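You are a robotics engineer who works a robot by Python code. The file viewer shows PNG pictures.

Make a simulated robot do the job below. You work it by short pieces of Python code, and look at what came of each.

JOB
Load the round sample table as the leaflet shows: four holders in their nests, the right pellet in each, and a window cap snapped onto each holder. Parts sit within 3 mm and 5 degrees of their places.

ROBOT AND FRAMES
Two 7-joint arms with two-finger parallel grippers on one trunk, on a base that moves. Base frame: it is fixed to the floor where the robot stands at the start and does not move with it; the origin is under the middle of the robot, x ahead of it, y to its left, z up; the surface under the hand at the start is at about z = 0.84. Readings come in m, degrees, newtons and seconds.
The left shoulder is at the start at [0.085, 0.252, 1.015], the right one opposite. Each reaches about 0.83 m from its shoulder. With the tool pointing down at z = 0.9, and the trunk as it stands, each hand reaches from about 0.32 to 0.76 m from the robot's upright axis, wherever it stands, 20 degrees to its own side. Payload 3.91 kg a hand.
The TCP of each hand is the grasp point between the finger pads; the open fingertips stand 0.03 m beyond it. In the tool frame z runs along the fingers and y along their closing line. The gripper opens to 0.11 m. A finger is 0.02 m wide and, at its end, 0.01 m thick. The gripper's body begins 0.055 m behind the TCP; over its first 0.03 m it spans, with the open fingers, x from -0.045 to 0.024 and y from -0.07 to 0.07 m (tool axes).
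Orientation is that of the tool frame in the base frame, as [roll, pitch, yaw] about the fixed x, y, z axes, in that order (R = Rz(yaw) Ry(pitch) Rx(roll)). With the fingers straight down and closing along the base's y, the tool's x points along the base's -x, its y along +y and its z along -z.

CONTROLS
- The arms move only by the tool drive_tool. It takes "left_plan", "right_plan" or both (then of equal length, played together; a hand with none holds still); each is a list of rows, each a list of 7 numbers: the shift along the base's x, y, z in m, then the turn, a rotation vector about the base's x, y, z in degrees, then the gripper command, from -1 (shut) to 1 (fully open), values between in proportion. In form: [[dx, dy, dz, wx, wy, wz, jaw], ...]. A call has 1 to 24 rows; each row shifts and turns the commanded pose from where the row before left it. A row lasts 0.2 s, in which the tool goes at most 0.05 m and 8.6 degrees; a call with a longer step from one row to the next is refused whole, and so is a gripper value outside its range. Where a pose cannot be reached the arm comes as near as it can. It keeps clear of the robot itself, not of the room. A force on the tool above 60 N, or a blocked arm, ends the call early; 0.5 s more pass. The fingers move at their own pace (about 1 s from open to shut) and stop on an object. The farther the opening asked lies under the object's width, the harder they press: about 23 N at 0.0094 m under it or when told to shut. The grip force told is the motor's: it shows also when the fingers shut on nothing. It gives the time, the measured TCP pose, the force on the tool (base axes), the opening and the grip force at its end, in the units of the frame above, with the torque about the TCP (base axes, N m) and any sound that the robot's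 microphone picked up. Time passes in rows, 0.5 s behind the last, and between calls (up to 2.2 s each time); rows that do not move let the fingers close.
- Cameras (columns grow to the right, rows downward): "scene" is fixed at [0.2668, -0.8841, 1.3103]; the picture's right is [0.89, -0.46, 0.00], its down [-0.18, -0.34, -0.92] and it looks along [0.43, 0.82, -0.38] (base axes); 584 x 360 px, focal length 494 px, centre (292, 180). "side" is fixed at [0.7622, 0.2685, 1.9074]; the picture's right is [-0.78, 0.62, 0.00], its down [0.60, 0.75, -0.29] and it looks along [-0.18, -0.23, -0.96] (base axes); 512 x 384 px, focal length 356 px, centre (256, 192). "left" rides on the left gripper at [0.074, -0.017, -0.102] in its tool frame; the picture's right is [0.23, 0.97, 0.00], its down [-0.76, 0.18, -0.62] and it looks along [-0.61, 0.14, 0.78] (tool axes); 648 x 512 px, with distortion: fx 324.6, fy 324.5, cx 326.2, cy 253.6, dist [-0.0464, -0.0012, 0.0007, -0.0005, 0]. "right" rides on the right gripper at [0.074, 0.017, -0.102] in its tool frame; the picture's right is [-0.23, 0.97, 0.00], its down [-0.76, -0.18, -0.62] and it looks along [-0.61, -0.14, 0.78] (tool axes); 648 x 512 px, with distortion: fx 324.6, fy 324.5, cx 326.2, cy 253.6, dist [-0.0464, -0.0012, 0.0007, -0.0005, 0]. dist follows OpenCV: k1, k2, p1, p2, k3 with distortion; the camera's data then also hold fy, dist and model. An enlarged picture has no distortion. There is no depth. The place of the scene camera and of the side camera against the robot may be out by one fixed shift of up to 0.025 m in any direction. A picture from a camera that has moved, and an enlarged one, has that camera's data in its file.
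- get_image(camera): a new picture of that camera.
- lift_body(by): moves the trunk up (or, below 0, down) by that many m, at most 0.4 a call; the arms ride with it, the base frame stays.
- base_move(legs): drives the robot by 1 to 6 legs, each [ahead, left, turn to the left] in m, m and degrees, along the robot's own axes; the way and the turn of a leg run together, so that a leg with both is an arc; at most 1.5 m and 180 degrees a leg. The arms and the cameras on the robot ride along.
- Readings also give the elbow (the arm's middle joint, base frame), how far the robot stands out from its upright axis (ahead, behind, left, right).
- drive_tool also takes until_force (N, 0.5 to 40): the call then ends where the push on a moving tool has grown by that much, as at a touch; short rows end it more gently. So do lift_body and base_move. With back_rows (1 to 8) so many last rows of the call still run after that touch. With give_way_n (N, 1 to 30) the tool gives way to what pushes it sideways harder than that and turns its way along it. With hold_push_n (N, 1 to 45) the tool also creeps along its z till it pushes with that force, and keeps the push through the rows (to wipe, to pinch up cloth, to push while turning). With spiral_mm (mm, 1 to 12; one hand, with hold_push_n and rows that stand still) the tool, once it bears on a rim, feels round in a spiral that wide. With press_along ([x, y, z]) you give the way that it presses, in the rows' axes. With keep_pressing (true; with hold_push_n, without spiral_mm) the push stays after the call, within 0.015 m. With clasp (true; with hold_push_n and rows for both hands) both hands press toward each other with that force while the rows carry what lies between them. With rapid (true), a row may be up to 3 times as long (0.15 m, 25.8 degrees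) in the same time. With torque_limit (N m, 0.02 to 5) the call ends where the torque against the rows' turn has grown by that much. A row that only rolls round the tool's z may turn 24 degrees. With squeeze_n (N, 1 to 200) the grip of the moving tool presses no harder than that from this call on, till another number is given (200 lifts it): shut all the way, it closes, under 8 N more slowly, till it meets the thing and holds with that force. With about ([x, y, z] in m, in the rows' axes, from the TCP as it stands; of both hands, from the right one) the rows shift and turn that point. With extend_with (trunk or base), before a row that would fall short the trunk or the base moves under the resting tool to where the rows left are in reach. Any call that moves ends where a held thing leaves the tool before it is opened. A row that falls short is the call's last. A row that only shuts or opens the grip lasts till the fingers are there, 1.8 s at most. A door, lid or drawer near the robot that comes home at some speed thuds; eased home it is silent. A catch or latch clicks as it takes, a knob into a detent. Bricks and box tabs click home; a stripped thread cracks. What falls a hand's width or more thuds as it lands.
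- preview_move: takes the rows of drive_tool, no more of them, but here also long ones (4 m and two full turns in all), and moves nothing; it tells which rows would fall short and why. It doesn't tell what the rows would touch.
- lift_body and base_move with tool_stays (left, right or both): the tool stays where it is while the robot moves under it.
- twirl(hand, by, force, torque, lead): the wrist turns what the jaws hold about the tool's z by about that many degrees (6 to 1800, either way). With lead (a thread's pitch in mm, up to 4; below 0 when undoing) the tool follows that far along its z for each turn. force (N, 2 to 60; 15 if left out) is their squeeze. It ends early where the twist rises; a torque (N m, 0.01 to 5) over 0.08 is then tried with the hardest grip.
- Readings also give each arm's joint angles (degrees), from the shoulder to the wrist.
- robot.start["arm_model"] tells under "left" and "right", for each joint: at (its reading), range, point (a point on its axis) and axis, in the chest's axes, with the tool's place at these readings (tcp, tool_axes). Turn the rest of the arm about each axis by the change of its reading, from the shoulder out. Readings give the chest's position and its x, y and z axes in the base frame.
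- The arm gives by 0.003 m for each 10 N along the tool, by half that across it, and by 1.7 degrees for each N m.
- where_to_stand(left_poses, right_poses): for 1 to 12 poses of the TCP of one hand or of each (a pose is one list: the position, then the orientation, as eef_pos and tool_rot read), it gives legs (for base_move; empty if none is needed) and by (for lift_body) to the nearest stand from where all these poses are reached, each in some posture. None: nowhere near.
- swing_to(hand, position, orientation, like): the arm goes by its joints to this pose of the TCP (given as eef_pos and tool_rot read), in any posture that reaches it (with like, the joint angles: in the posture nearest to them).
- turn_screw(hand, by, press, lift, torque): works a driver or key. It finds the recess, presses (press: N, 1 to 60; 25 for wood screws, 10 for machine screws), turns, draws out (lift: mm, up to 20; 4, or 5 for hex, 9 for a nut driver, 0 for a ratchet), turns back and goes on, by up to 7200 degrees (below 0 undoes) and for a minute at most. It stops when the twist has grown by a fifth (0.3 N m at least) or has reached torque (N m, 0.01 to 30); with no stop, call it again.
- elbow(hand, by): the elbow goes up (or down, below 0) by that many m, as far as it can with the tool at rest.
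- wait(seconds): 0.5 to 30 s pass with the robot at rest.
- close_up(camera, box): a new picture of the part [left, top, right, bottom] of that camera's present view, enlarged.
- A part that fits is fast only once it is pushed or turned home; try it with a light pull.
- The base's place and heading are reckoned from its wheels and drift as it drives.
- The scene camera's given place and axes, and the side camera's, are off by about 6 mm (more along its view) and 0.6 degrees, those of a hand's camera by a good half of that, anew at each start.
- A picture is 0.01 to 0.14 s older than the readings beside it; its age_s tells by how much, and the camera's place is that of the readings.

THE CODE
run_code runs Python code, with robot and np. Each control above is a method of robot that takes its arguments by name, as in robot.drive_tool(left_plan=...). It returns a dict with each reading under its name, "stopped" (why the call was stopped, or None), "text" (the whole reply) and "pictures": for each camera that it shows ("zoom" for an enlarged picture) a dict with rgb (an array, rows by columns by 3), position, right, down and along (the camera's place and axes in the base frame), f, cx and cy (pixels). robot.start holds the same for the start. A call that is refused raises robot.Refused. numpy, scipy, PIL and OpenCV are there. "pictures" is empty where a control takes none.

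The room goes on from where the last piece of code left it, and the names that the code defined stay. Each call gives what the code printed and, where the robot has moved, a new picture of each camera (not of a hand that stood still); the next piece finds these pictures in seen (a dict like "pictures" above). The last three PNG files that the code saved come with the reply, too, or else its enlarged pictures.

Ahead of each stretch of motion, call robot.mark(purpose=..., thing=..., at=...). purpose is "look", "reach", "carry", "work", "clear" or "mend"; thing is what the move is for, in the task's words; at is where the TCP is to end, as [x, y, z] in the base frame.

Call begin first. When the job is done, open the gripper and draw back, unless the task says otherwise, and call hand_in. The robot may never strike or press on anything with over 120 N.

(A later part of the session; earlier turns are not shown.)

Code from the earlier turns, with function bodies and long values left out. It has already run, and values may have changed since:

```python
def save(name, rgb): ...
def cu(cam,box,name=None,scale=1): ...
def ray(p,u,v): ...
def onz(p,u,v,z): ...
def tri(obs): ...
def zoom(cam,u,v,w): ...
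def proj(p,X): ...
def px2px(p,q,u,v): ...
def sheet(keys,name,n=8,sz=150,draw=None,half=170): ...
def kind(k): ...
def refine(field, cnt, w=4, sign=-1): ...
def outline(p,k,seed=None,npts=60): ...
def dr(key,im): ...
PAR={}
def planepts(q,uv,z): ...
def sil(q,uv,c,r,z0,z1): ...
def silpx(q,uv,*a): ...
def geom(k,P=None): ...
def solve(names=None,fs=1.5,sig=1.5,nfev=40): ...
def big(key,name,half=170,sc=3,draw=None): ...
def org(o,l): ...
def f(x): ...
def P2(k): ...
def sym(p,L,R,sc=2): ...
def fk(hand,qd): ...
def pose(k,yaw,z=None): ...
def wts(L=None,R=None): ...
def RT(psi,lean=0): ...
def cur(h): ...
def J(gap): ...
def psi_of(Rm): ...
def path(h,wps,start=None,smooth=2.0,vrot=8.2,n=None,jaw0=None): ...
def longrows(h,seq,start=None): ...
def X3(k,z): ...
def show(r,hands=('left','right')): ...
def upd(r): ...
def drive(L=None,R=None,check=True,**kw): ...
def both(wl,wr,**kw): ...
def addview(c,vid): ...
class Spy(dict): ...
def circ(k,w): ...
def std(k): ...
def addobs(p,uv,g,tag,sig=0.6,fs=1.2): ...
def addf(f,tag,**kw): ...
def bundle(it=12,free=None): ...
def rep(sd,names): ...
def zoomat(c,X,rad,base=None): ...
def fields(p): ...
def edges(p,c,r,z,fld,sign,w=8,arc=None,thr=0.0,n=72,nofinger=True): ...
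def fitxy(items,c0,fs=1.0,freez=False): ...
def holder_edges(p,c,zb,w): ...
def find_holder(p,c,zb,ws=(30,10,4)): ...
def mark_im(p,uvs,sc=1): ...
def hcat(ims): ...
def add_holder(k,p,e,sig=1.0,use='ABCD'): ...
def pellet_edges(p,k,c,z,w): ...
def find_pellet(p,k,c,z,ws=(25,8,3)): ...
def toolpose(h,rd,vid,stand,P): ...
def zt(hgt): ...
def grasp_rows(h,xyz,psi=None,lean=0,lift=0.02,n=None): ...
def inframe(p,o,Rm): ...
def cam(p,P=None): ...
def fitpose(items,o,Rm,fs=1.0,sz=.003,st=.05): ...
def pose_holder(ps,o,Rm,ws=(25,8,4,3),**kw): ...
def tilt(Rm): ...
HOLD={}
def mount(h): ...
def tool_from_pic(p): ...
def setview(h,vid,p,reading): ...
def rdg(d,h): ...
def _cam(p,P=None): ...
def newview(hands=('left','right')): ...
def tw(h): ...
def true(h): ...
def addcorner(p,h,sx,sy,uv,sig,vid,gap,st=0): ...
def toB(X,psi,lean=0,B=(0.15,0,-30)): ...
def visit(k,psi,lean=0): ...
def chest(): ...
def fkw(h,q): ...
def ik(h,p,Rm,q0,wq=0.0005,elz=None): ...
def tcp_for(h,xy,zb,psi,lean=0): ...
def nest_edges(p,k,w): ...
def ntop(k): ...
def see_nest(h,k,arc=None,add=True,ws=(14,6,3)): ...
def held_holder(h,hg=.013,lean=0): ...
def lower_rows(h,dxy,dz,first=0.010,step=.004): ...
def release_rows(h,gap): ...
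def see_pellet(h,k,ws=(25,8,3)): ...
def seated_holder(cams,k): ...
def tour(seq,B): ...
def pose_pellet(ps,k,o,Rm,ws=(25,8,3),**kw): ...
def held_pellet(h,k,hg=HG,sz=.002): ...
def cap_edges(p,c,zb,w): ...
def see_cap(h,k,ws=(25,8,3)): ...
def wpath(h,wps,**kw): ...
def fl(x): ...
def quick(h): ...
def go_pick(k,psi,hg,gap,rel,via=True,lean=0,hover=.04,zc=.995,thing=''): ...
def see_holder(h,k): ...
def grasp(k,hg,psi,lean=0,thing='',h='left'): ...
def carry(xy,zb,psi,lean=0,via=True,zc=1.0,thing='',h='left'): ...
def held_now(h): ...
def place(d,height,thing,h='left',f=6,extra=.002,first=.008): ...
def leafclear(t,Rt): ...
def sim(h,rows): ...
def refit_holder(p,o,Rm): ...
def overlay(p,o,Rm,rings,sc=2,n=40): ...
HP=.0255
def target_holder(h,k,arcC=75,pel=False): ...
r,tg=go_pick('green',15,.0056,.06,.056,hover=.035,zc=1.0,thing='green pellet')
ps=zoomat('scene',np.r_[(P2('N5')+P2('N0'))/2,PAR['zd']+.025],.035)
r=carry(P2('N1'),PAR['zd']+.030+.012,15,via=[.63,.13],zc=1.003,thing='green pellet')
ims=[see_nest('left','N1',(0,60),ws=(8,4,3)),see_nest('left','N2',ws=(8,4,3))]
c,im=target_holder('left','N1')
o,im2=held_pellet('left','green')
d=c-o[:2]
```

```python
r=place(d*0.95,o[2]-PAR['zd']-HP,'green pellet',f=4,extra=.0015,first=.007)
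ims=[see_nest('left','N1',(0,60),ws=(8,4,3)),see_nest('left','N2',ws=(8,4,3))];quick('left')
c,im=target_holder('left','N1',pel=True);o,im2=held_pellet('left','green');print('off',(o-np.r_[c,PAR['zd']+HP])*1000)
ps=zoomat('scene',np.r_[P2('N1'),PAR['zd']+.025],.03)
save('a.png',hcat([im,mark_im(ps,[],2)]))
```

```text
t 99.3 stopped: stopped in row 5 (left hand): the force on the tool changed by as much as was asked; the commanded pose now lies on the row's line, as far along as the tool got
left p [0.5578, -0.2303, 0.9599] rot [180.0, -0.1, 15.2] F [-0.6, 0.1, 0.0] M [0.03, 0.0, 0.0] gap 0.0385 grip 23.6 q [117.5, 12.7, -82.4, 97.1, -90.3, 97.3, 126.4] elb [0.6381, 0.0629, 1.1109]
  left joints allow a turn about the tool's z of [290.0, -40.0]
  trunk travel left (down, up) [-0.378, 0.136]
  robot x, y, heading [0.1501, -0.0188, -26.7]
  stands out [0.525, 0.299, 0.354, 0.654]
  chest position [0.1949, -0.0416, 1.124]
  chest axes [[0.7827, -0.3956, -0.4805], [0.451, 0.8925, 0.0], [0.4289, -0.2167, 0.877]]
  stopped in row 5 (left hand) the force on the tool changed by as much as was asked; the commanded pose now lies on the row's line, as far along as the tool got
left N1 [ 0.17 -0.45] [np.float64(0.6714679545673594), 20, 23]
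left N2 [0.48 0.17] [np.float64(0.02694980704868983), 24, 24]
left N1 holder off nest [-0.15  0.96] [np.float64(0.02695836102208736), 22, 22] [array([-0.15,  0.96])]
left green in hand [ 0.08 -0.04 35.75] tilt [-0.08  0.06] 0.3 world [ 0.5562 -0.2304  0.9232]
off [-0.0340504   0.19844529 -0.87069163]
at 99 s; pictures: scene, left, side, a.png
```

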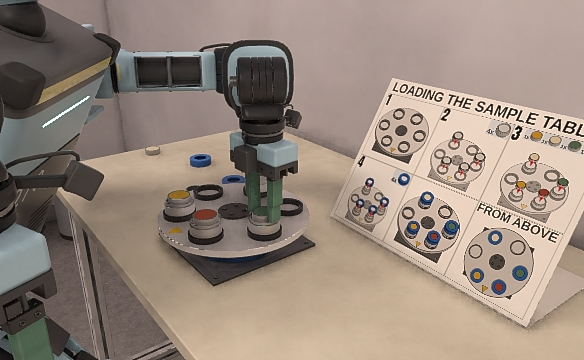

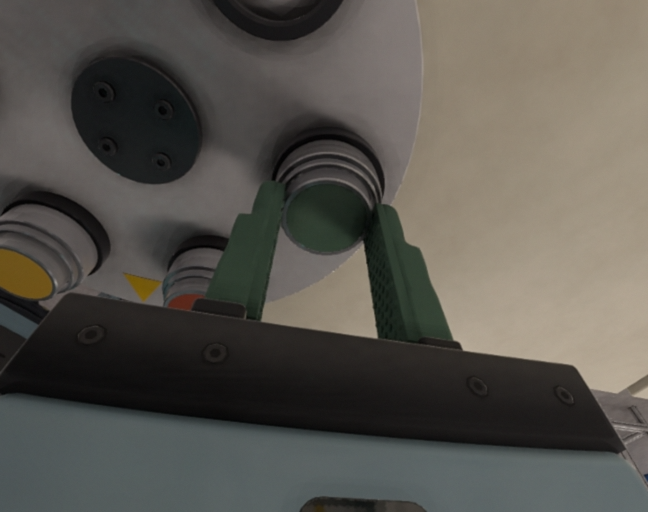

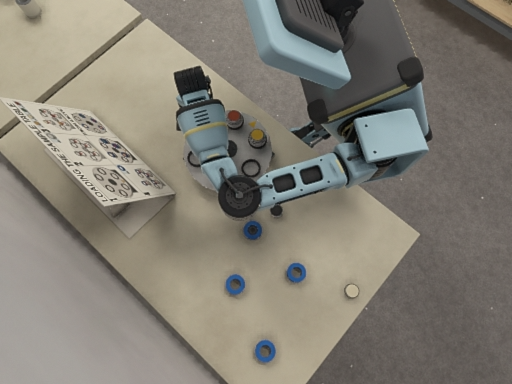

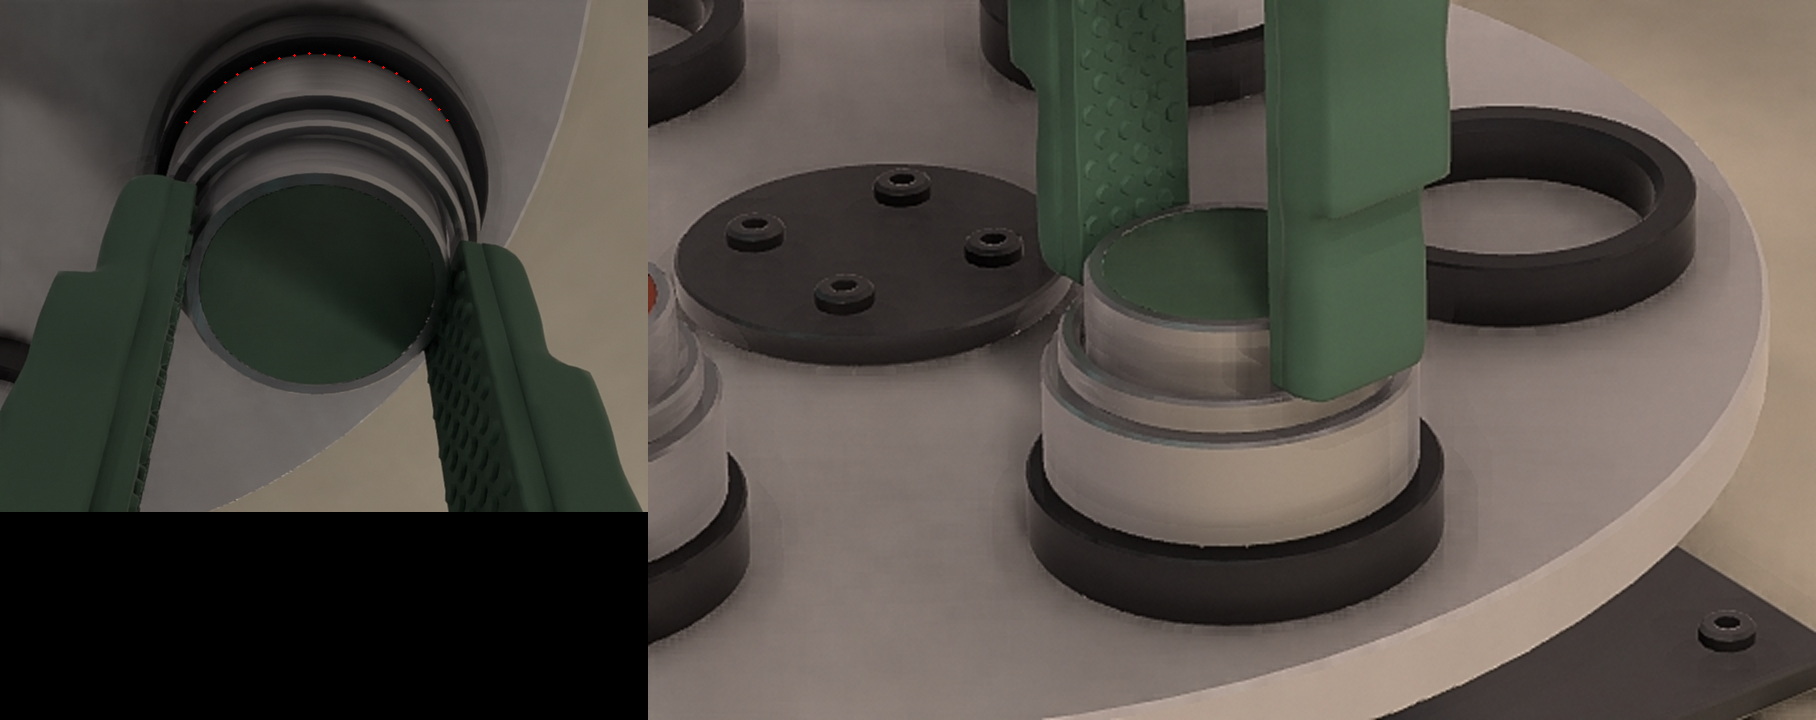

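```python
r,tg=go_pick('cream',20,.0056,.06,.056,via=[.63,.16],hover=.035,zc=1.0,thing='cream pellet');newview()
ims=[see_pellet('left','cream')];quick('left');print(tw('left')[0],tg)
ps=zoomat('scene',np.r_[P2('N1'),PAR['zd']+.025],.035)
save('a.png',hcat(ims+[mark_im(ps,[],2)]))
```

```text
22
t 104.2 stopped: None
left p [0.5208, 0.4096, 0.912] rot [-180.0, 0.1, 20.0] F [-0.6, -0.9, -0.3] M [0.03, 0.0, -0.04] gap 0.0596 grip 0.1 q [121.2, 139.5, -93.5, 134.0, -92.6, 90.0, 41.5] elb [0.2246, 0.4926, 1.1049]
  left joints allow a turn about the tool's z of [210.0, -130.0]
  trunk travel left (down, up) [-0.378, 0.136]
  robot x, y, heading [0.1501, -0.0188, -26.7]
  stands out [0.352, 0.298, 0.641, 0.654]
  chest position [0.194, -0.0432, 1.1255]
  chest axes [[0.7836, -0.396, -0.4788], [0.4511, 0.8925, 0.0], [0.4273, -0.216, 0.8779]]
left cream [0.01 1.54] [np.float64(0.23954892297958702), 72, 72]
[0.52022567 0.408141   0.91140989] [0.52054991 0.41017266 0.91075513]
at 104 s; pictures: scene, left, side, a.png
```

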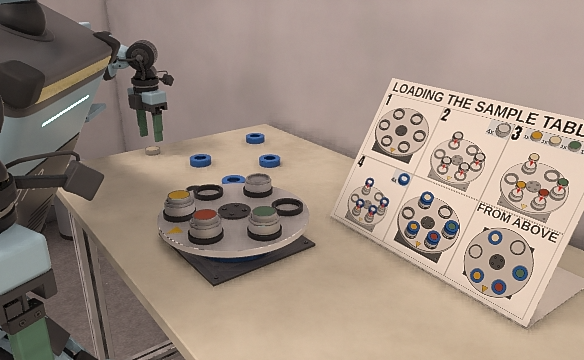

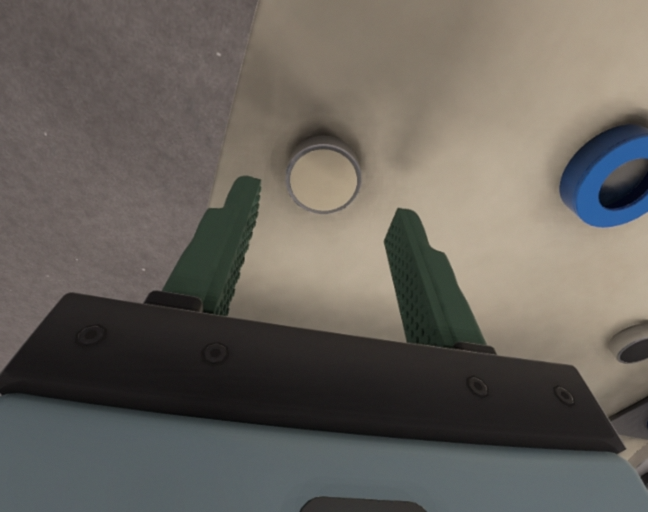

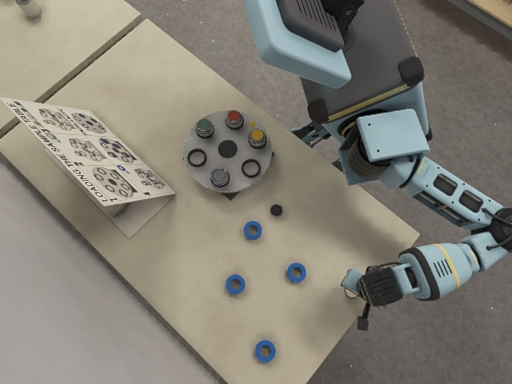

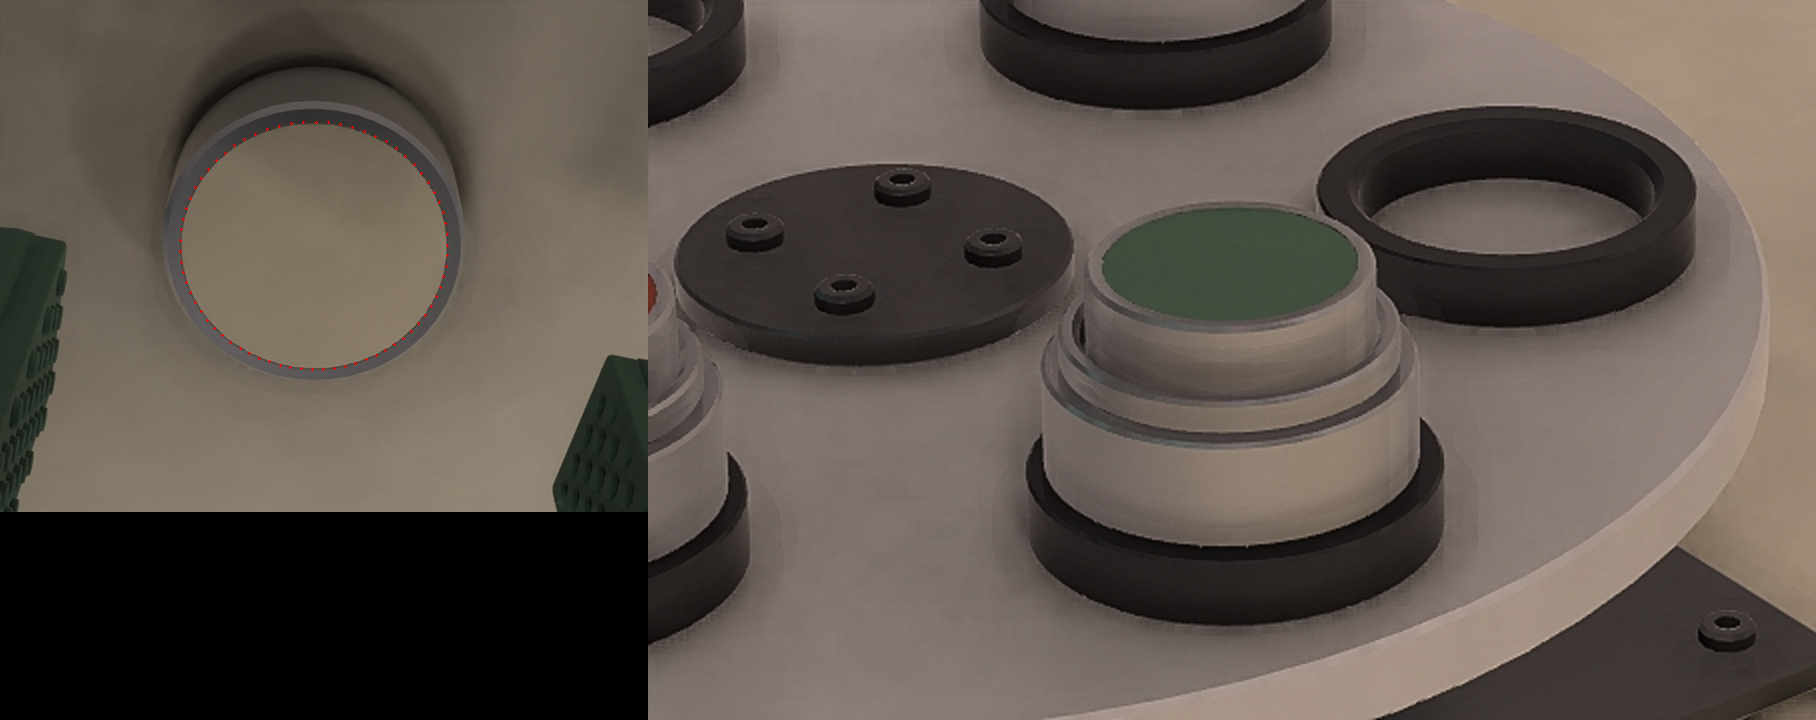

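```python
see_cap('left','C2');quick('left')
r=grasp('cream',.0054,20,thing='cream pellet');assert r['left_finger_gap']>.035
o,im0=held_pellet('left','cream',.0054)
r=carry(P2('N3'),PAR['zd']+.030+.012,20,via=[.63,.2],zc=.99,thing='cream pellet')
ims=[see_nest('left','N3',(0,60),ws=(8,4,3)),see_nest('left','N2',ws=(8,4,3)),see_nest('left','N4',ws=(8,4,3))];quick('left')
c,im=target_holder('left','N3');o,im2=held_pellet('left','cream');d=c-o[:2];print('err',d*1000,'height',o[2]-PAR['zd']-HP)
save('a.png',hcat([ims[0],im,im2]))
```

```text
left C2 [0.29 1.1 ] [np.float64(0.7511782535412533), 45, 45]
t 106.8 stopped: None
left p [0.5227, 0.4104, 0.8935] rot [-179.8, 0.4, 20.3] F [0.1, 0.0, 0.1] M [-0.01, 0.01, 0.04] gap 0.0389 grip 23.1 q [121.5, 138.8, -97.8, 133.2, -95.7, 87.8, 41.8] elb [0.2266, 0.4936, 1.0997]
  left joints allow a turn about the tool's z of [210.0, -130.0]
  trunk travel left (down, up) [-0.378, 0.136]
  robot x, y, heading [0.1501, -0.0188, -26.7]
  stands out [0.352, 0.298, 0.643, 0.654]
  chest position [0.1942, -0.0418, 1.1254]
  chest axes [[0.7842, -0.3964, -0.4773], [0.4511, 0.8925, 0.0], [0.426, -0.2153, 0.8787]]
left cream in hand [-0.74 -0.11 33.77] tilt [0.31 0.32] 0.13 world [0.5207 0.4104 0.8588]
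19
t 110.9 stopped: None
left p [0.6159, -0.0741, 0.9759] rot [179.8, 0.0, 20.3] F [0.6, 0.8, 0.0] M [-0.01, 0.0, -0.01] gap 0.0389 grip 22.8 q [120.6, 41.3, -82.9, 116.8, -85.0, 96.8, 123.0] elb [0.6518, 0.2302, 1.1291]
  left joints allow a turn about the tool's z of [290.0, -50.0]
  trunk travel left (down, up) [-0.378, 0.136]
  robot x, y, heading [0.1501, -0.0188, -26.7]
  stands out [0.499, 0.298, 0.516, 0.654]
  chest position [0.1945, -0.0415, 1.1237]
  chest axes [[0.783, -0.3957, -0.48], [0.4511, 0.8925, 0.0], [0.4284, -0.2165, 0.8773]]
aim [ 0.61549692 -0.07595036  0.97438733]
left N3 [-0.6   1.05] [np.float64(0.6866668515590393), 18, 21]
left N2 [0.15 1.69] [np.float64(0.7884904173318918), 58, 58]
left N4 [0.76 0.75] [np.float64(0.22687146495683533), 32, 32]
left N3 holder off nest [0.89 0.2 ] [np.float64(0.2619861167617987), 52, 52] [array([0.94, 0.21]), array([0.85, 0.18])]
left cream in hand [-0.58 -0.12 33.68] tilt [-0.32  0.36] 0.1 world [ 0.6141 -0.0748  0.9428]
err [ 1.53149704 -1.07829194] height 0.018711347688257853
at 111 s; pictures: scene, left, side, a.png
```

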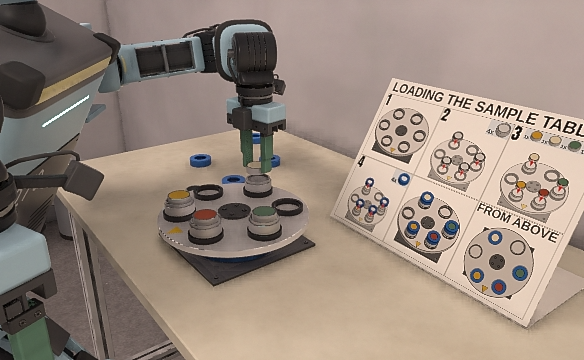

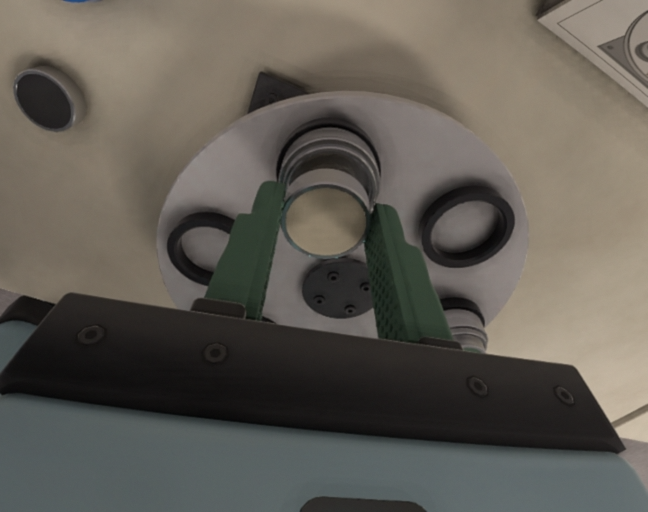

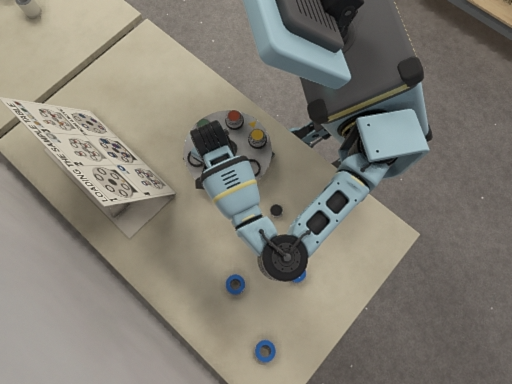

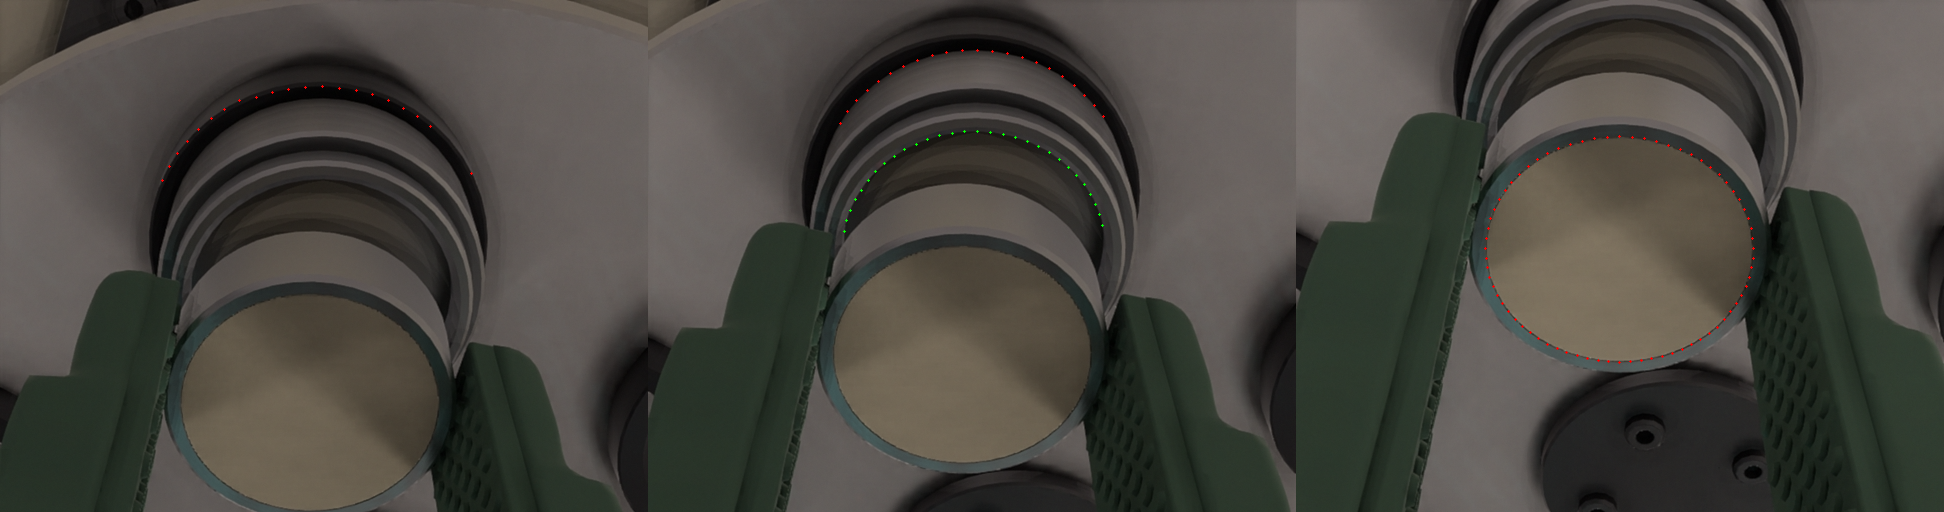

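```python
r=place(d*0.9,o[2]-PAR['zd']-HP,'cream pellet',f=4,extra=.0015,first=.008)
ims=[see_nest('left','N2',ws=(8,4,3)),see_nest('left','N4',ws=(8,4,3))];quick('left')
c,im=target_holder('left','N3',pel=True);o,im2=held_pellet('left','cream');print('off',(o-np.r_[c,PAR['zd']+HP])*1000)
ps=zoomat('scene',np.r_[P2('N3'),PAR['zd']+.025],.03)
save('a.png',hcat([im,mark_im(ps,[],2)]))
```

```text
t 112.7 stopped: stopped in row 6 (left hand): the force on the tool changed by as much as was asked; the commanded pose now lies on the row's line, as far along as the tool got
left p [0.6181, -0.0744, 0.958] rot [179.9, 0.0, 20.1] F [0.1, -0.5, -0.9] M [-0.03, -0.01, -0.04] gap 0.0389 grip 23.5 q [118.8, 41.5, -83.8, 117.0, -87.1, 95.5, 122.7] elb [0.6568, 0.2317, 1.1181]
  left joints allow a turn about the tool's z of [290.0, -50.0]
  trunk travel left (down, up) [-0.379, 0.136]
  robot x, y, heading [0.1501, -0.0188, -26.7]
  stands out [0.5, 0.298, 0.516, 0.654]
  chest position [0.1944, -0.0415, 1.1237]
  chest axes [[0.783, -0.3957, -0.48], [0.4511, 0.8925, 0.0], [0.4283, -0.2165, 0.8773]]
  stopped in row 6 (left hand) the force on the tool changed by as much as was asked; the commanded pose now lies on the row's line, as far along as the tool got
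left N2 [0.84 1.25] [np.float64(0.5005784364087754), 51, 54]
left N4 [2.07 0.25] [np.float64(0.24283229574442586), 29, 31]
left N3 holder off nest [0.73 0.36] [np.float64(0.12688417035622426), 22, 22] [array([0.73, 0.36])]
left cream in hand [-0.65 -0.15 33.72] tilt [-0.06  0.3 ] 0.13 world [ 0.6153 -0.0753  0.9255]
off [-0.15731218  0.42422797  1.3681436 ]
at 113 s; pictures: scene, left, side, a.png
```

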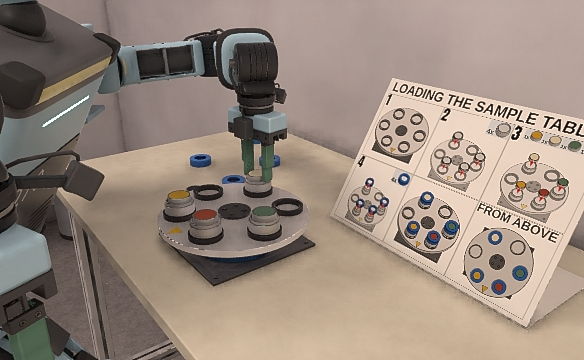

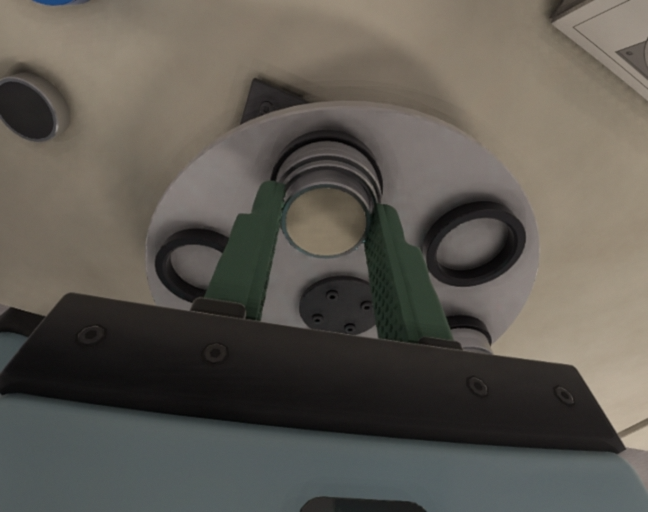

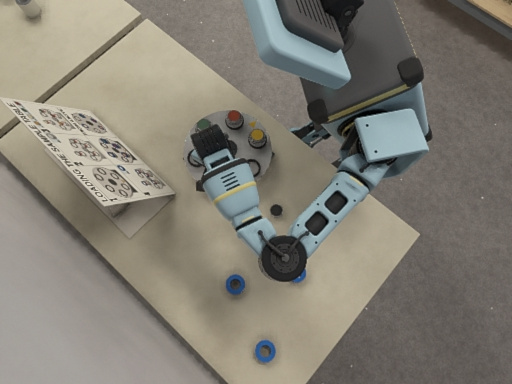

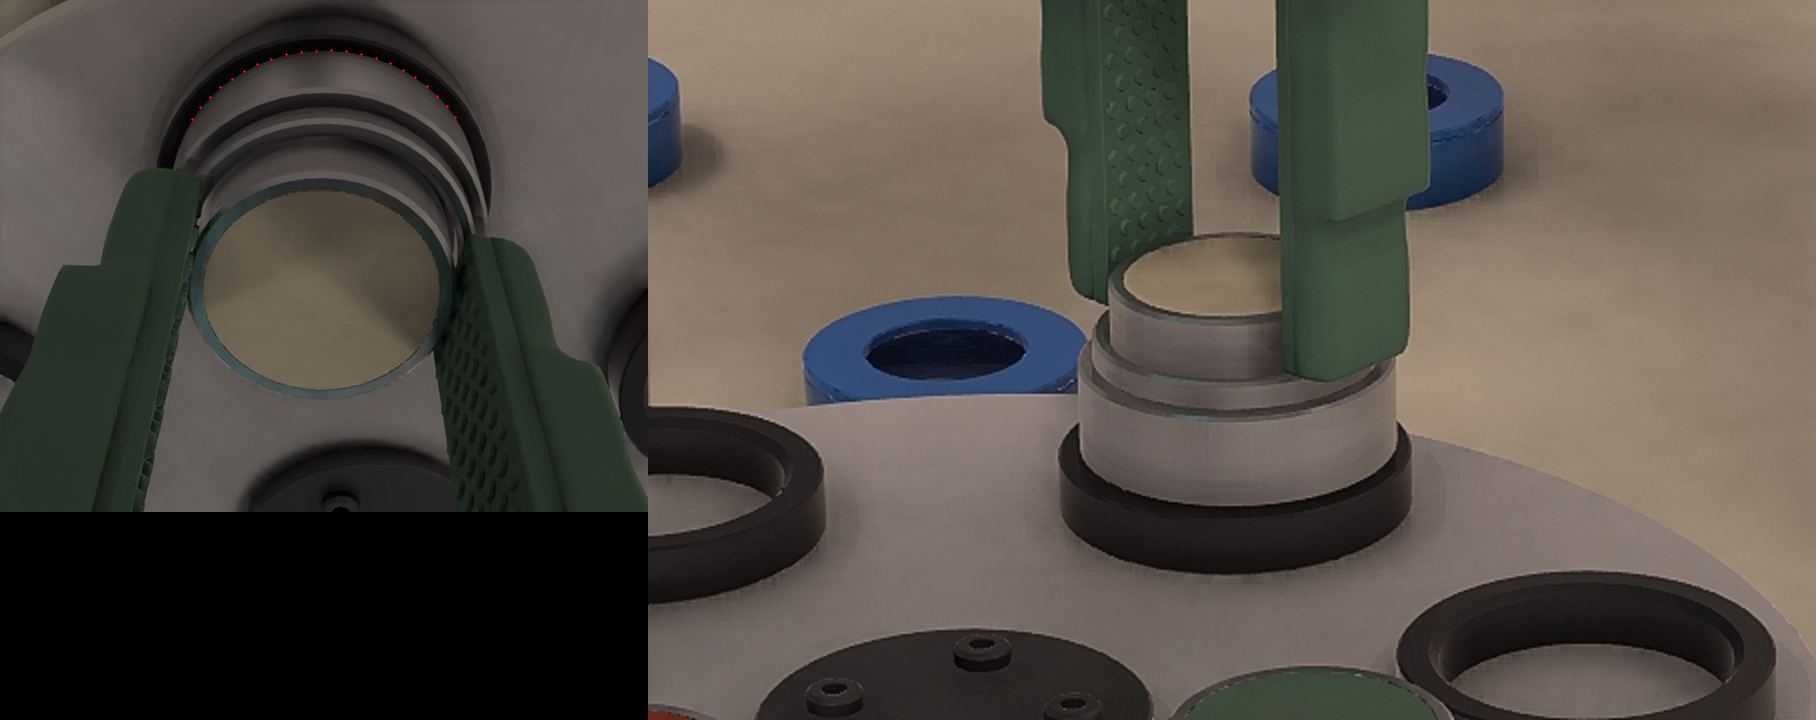

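```python
r,tg=go_pick('C1',20,.0025,.076,.056,via=[.625,.0],hover=.04,zc=.998,thing='window cap');newview()
ims=[see_cap('left','C1'),see_pellet('left','black')];quick('left');print(tw('left')[0],tg)
SEAT={}
for k,n in dict(red='N0',green='N1',cream='N3',yellow='N5').items():
    o0=np.r_[P2(n),PAR['zd']+HP];ps=[zoomat('scene',o0+[0,0,.0135],.02),zoomat('side',o0+[0,0,.0135],.02)]
    try:
        o,R1,s,es=pose_pellet(ps,k,o0,np.eye(3),ws=(8,4,3),sz=.003);print(k,((o-o0)*1000).round(2),tilt(R1),s,[len(e) for e in es]);SEAT[n]=o
    except Exception as e: print(k,e)
ps=zoomat('scene',np.r_[P2('N3'),PAR['zd']+.025],.035)
save('a.png',hcat(ims[:1]+[mark_im(ps,[],2)]))
```

```text
11
t 115.7 stopped: None
left p [0.6328, 0.0998, 0.9122] rot [179.8, -0.1, 19.8] F [0.2, 0.4, -0.7] M [0.0, 0.0, 0.03] gap 0.0765 grip 0.1 q [113.2, 74.8, -85.9, 132.0, -92.2, 89.8, 103.7] elb [0.5703, 0.403, 1.1029]
  left joints allow a turn about the tool's z of [270.0, -60.0]
  trunk travel left (down, up) [-0.379, 0.136]
  robot x, y, heading [0.1501, -0.0188, -26.7]
  stands out [0.435, 0.299, 0.633, 0.654]
  chest position [0.195, -0.0421, 1.1229]
  chest axes [[0.7821, -0.3953, -0.4818], [0.451, 0.8925, 0.0], [0.43, -0.2173, 0.8763]]
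left C1 [-0.08  1.1 ] [np.float64(0.23280738972293666), 57, 59]
left black [-0.17  0.87] [np.float64(0.6276282020919958), 72, 72]
[0.63137408 0.09832665 0.91227958] [0.63155434 0.09867196 0.91265513]
red [1.09 0.38 0.5 ] [-0.07  0.37] 0.27 [72, 72]
green [0.24 0.88 0.53] [0.12 0.35] 0.45 [72, 72]
cream [0.87 0.4  0.06] [-0.93  0.49] 0.57 [65, 72]
yellow [ 1.16 -0.51  0.45] [-0.09 -0.23] 0.22 [72, 72]
at 116 s; pictures: scene, left, side, a.png
```

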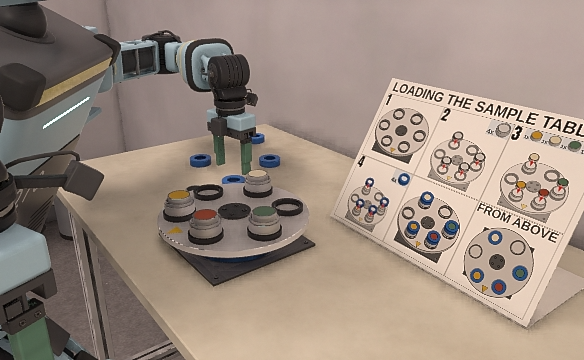

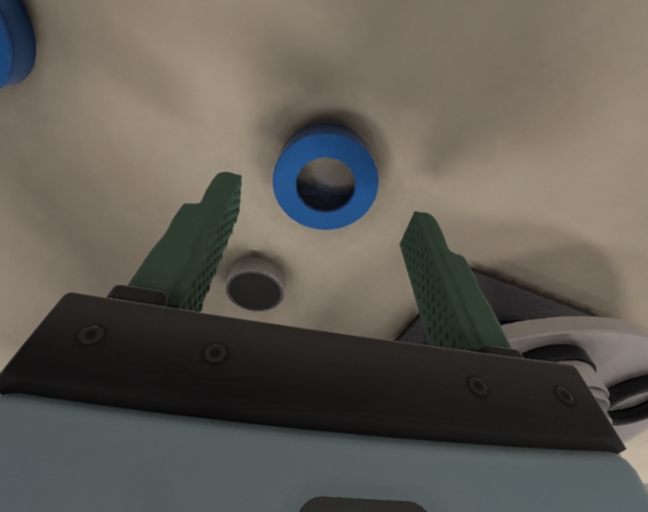

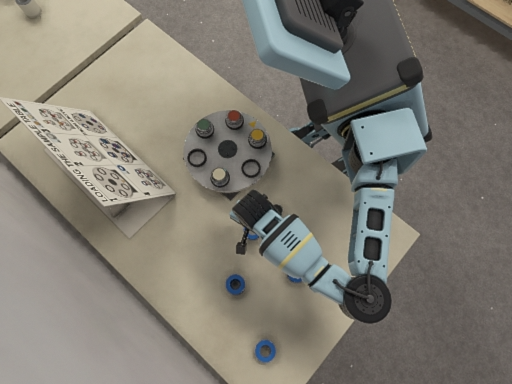

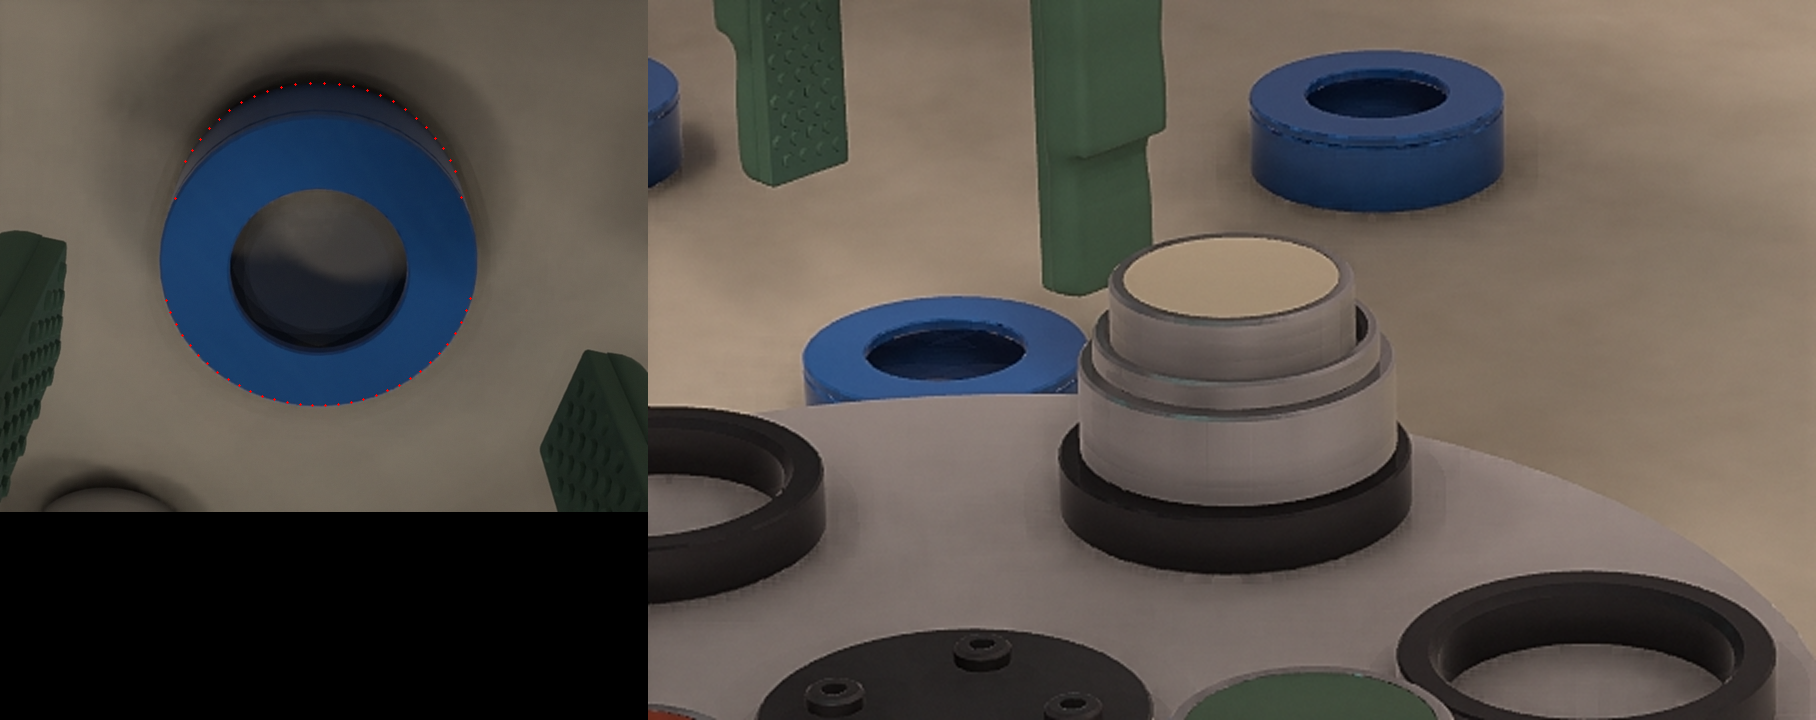

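```python
p=zoomat('left',X3('C1',PAR['z0']+.012),.027);zc_=PAR['z0']+PAR['hc']
e=edges(p,P2('C1'),.015,zc_,'BR',1,14,arc=(0,80),thr=.04);rr=np.linalg.norm(planepts(cam(p),e,zc_)-P2('C1'),axis=1);RW=float(np.median(rr));print(RW,rr.std())
def pose_cap(ps,o,Rm,ws=(20,7,3),**kw):
    for w in ws:
        items=[];es=[]
        for p in ps:
            if 'F' not in p: p['F']=fields(p)
            q=inframe(p,o,Rm);z=np.zeros(2)
            e1=cap_edges(q,z,0,w);items.append((p,e1,PAR['rc'],0,PAR['hc']));ee=[e1]
            if p['cam']=='left':
                e2=edges(q,z,RW,PAR['hc'],'BR',1,w,arc=(0,80),thr=.04);items.append((p,e2,RW,PAR['hc'],PAR['hc']));ee.append(e2)
            es.append(ee)
        o,Rm,s=fitpose(items,o,Rm,**(dict(sz=.0002,st=.002) if w>5 else kw))
    return o,Rm,s,es
def held_cap(hg=.0025,sz=.001,h='left',keep=False):
    t,Rt=tw(h);o=t+Rt@HOLD[h][0] if h in HOLD else t+Rt@[0,0,PAR['fz']]-[0,0,hg]
    p=zoomat(h,o+[0,0,.012],.027)
    o,R1,s,es=pose_cap([p],o,np.eye(3),sz=sz);print('cap in hand',(Rt.T@(o-t)*1000).round(2),'tilt',tilt(R1),s,'world',o.round(4))
    if not keep: HOLD[h]=(Rt.T@(o-t),Rt.T@R1)
    return o,mark_im(p,es[0])[:512]
r=grasp('C1',.0025,20,thing='window cap');assert r['left_finger_gap']>.05
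o,im0=held_cap()
ZH=PAR['zd']+.0395+.010
r=carry(SEAT['N1'][:2],ZH,20,via=[.62,-.01],zc=1.005,thing='window cap')
ims=[see_nest('left','N1',(0,60),ws=(8,4,3)),see_nest('left','N2',ws=(8,4,3))];quick('left')
c,im=target_holder('left','N1',pel=True);o,im2=held_cap(keep=True);o=held_now('left');d=c-o[:2];print('err',d*1000,'height',o[2]-PAR['zd']-.025)
ps=zoomat('scene',o+[0,0,-.005],.03);o2,R2,s,es=pose_cap([ps],o,np.eye(3),ws=(8,4,3),sz=.0007);print('scene',((o2-o)*1000).round(2),tilt(R2),s)
save('a.png',hcat([im0,im,im2]));save('b.png',mark_im(ps,es[0],2))
```

```text
0.015336555571034253 6.587921204335622e-05
t 118.2 stopped: None
left p [0.6324, 0.1001, 0.8891] rot [-179.8, -0.2, 20.1] F [-1.2, -0.4, -1.0] M [-0.02, -0.02, -0.03] gap 0.0538 grip 23.0 q [109.5, 74.3, -86.7, 131.3, -95.7, 87.7, 104.0] elb [0.5684, 0.4019, 1.0936]
  left joints allow a turn about the tool's z of [270.0, -60.0]
  trunk travel left (down, up) [-0.379, 0.136]
  robot x, y, heading [0.1501, -0.0188, -26.7]
  stands out [0.436, 0.299, 0.631, 0.654]
  chest position [0.195, -0.0421, 1.1229]
  chest axes [[0.7821, -0.3952, -0.4818], [0.4511, 0.8925, 0.0], [0.43, -0.2173, 0.8763]]
cap in hand [ 0.1  -0.1  31.59] tilt [0.31 0.12] 0.29 world [0.6318 0.1002 0.8572]
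15
t 121.5 stopped: None
left p [0.5574, -0.2317, 0.9811] rot [-179.7, 0.2, 20.2] F [-0.6, 0.0, -0.5] M [-0.01, 0.0, -0.01] gap 0.0538 grip 23.0 q [122.3, 12.5, -84.4, 95.9, -85.6, 96.0, 130.8] elb [0.6382, 0.0627, 1.1349]
  left joints allow a turn about the tool's z of [300.0, -40.0]
  trunk travel left (down, up) [-0.379, 0.136]
  robot x, y, heading [0.1501, -0.0188, -26.7]
  stands out [0.52, 0.299, 0.352, 0.654]
  chest position [0.1943, -0.0422, 1.1239]
  chest axes [[0.7824, -0.3954, -0.4811], [0.4511, 0.8925, 0.0], [0.4294, -0.217, 0.8767]]
aim [ 0.55661154 -0.23079516  0.97970234]
left N1 [-0.17  0.13] [np.float64(0.31688208699817655), 21, 22]
left N2 [0.02 0.82] [np.float64(0.04316221654207348), 23, 23]
left N1 holder off nest [-0.07  1.04] [np.float64(0.011049285697191713), 22, 22] [array([-0.07,  1.04])]
cap in hand [ 0.49 -0.25 31.17] tilt [-0.16 -1.08] 0.41 world [ 0.5575 -0.2314  0.9485]
err [-0.84975596  1.1632841 ] height 0.02441942722411363
scene [0.32 0.53 0.03] [ 0.46 -1.  ] 0.28
at 122 s; pictures: scene, left, side, a.png, b.png
```

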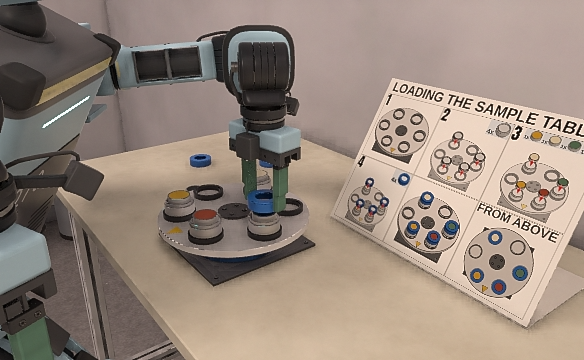

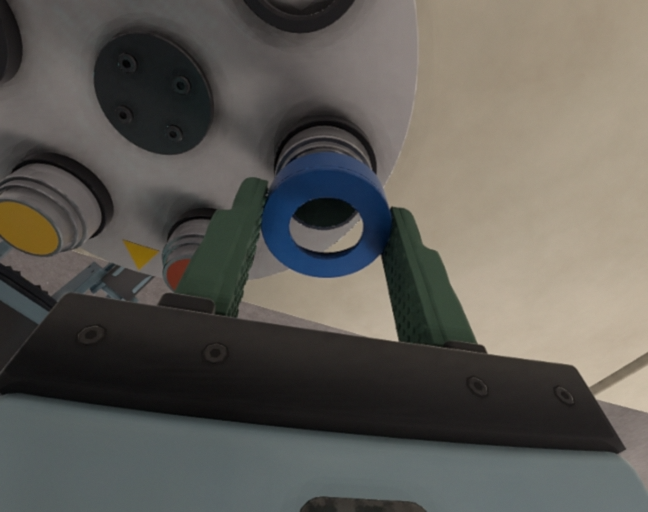

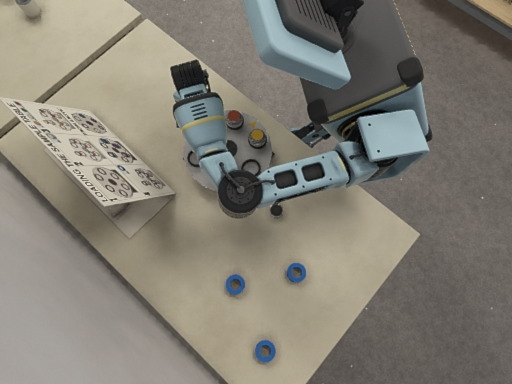

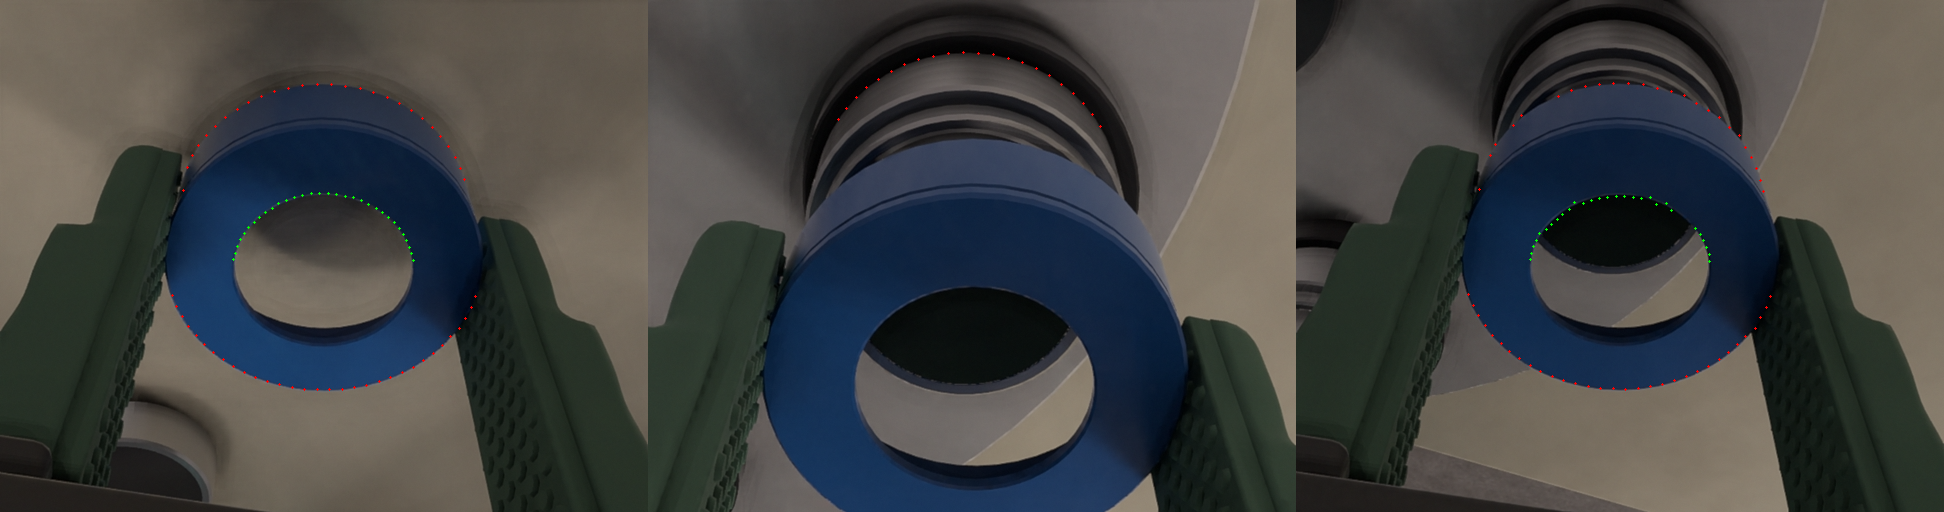

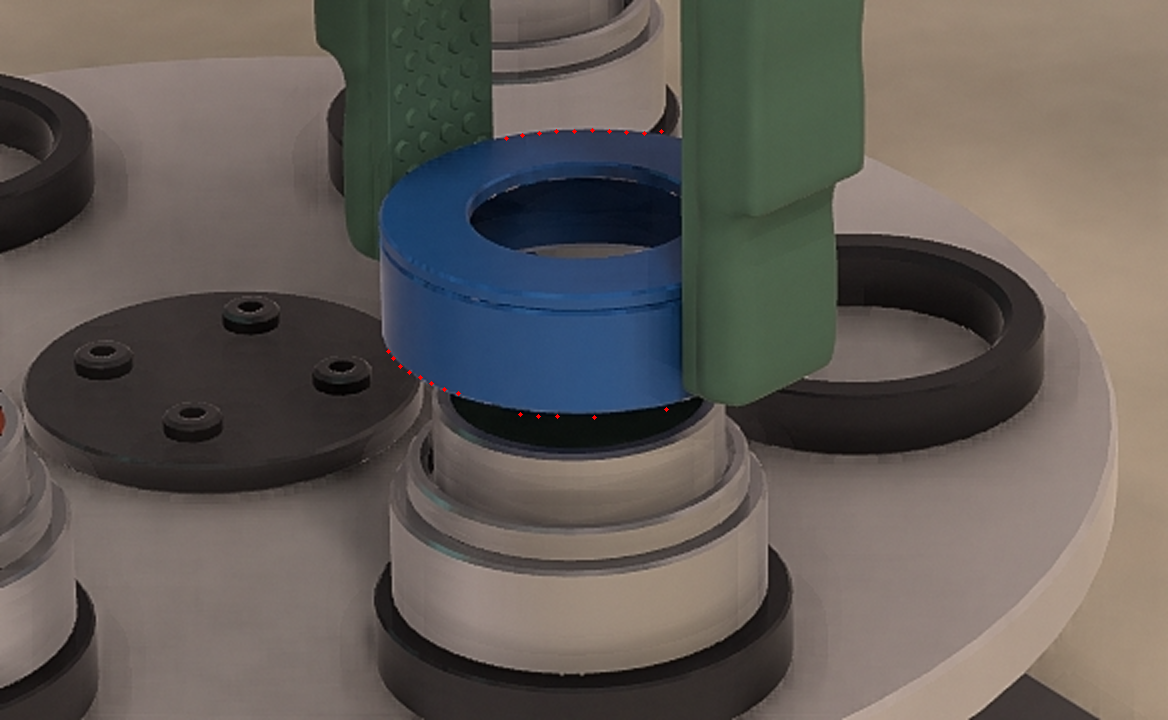

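```python
r=place(d*0.95,o[2]-PAR['zd']-.025,'window cap',f=6,extra=.001,first=.009);print(r['text'][-400:])
def cap_state(n,other):
    see_nest('left',n,(0,60),ws=(8,4,3))
    for k in other: see_nest('left',k,ws=(8,4,3))
    quick('left');c,im=target_holder('left',n,pel=True);o,im2=held_cap(keep=True);print('cap off holder',((o-np.r_[c,PAR['zd']])*1000).round(2))
    ps=zoomat('scene',np.r_[c,PAR['zd']+.028],.028);o2,R2,s,es=pose_cap([ps],np.r_[c,o[2]],np.eye(3),ws=(8,4,3),sz=.002);print('scene',((o2-np.r_[c,PAR['zd']])*1000).round(2),tilt(R2),s)
    save('a.png',hcat([im2,mark_im(ps,es[0],2)]));return o,c
o,c=cap_state('N1',['N2'])
```

```text
t 123.4 stopped: None
left p [0.5581, -0.2308, 0.9565] rot [-179.7, 0.1, 20.2] F [0.4, -0.7, 2.4] M [-0.04, -0.06, -0.01] gap 0.0538 grip 23.5 q [120.2, 12.9, -86.0, 96.9, -87.9, 94.2, 131.2] elb [0.6415, 0.0659, 1.1224]
  left joints allow a turn about the tool's z of [300.0, -40.0]
  trunk travel left (down, up) [-0.379, 0.136]
  robot x, y, heading [0.1501, -0.0188, -26.7]
  stands out [0.518, 0.299, 0.352, 0.654]
  chest position [0.1942, -0.0423, 1.1239]
  chest axes [[0.7824, -0.3954, -0.4811], [0.4511, 0.8925, 0.0001], [0.4293, -0.2171, 0.8767]]
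  heard snap
6, 107.2, -18.0]
right_elbow: [-0.0914, -0.5523, 1.1195]
left joints allow a turn about the tool's z of: [300.0, -40.0]
trunk travel left (down, up): [-0.379, 0.136]
robot x, y, heading: [0.1501, -0.0188, -26.7]
stands out: [0.518, 0.299, 0.352, 0.654]
chest position: [0.1942, -0.0423, 1.1239]
chest axes: [[0.7824, -0.3954, -0.4811], [0.4511, 0.8925, 0.0001], [0.4293, -0.2171, 0.8767]]
heard: snap
left N1 [ 0.18 -0.38] [np.float64(0.4965478759762374), 19, 21]
left N2 [0.49 0.31] [np.float64(0.04349625766418697), 23, 23]
left N1 holder off nest [0.02 1.06] [np.float64(0.12515866757628802), 22, 22] [array([0.02, 1.06])]
cap in hand [ 0.22 -0.19 31.5 ] tilt [-0.05 -0.26] 0.19 world [ 0.5564 -0.2305  0.9237]
cap off holder [-0.05  0.03 25.07]
scene [ 0.69  1.62 25.01] [ 0.25 -0.34] 0.1
at 123 s; pictures: scene, left, side, a.png
```

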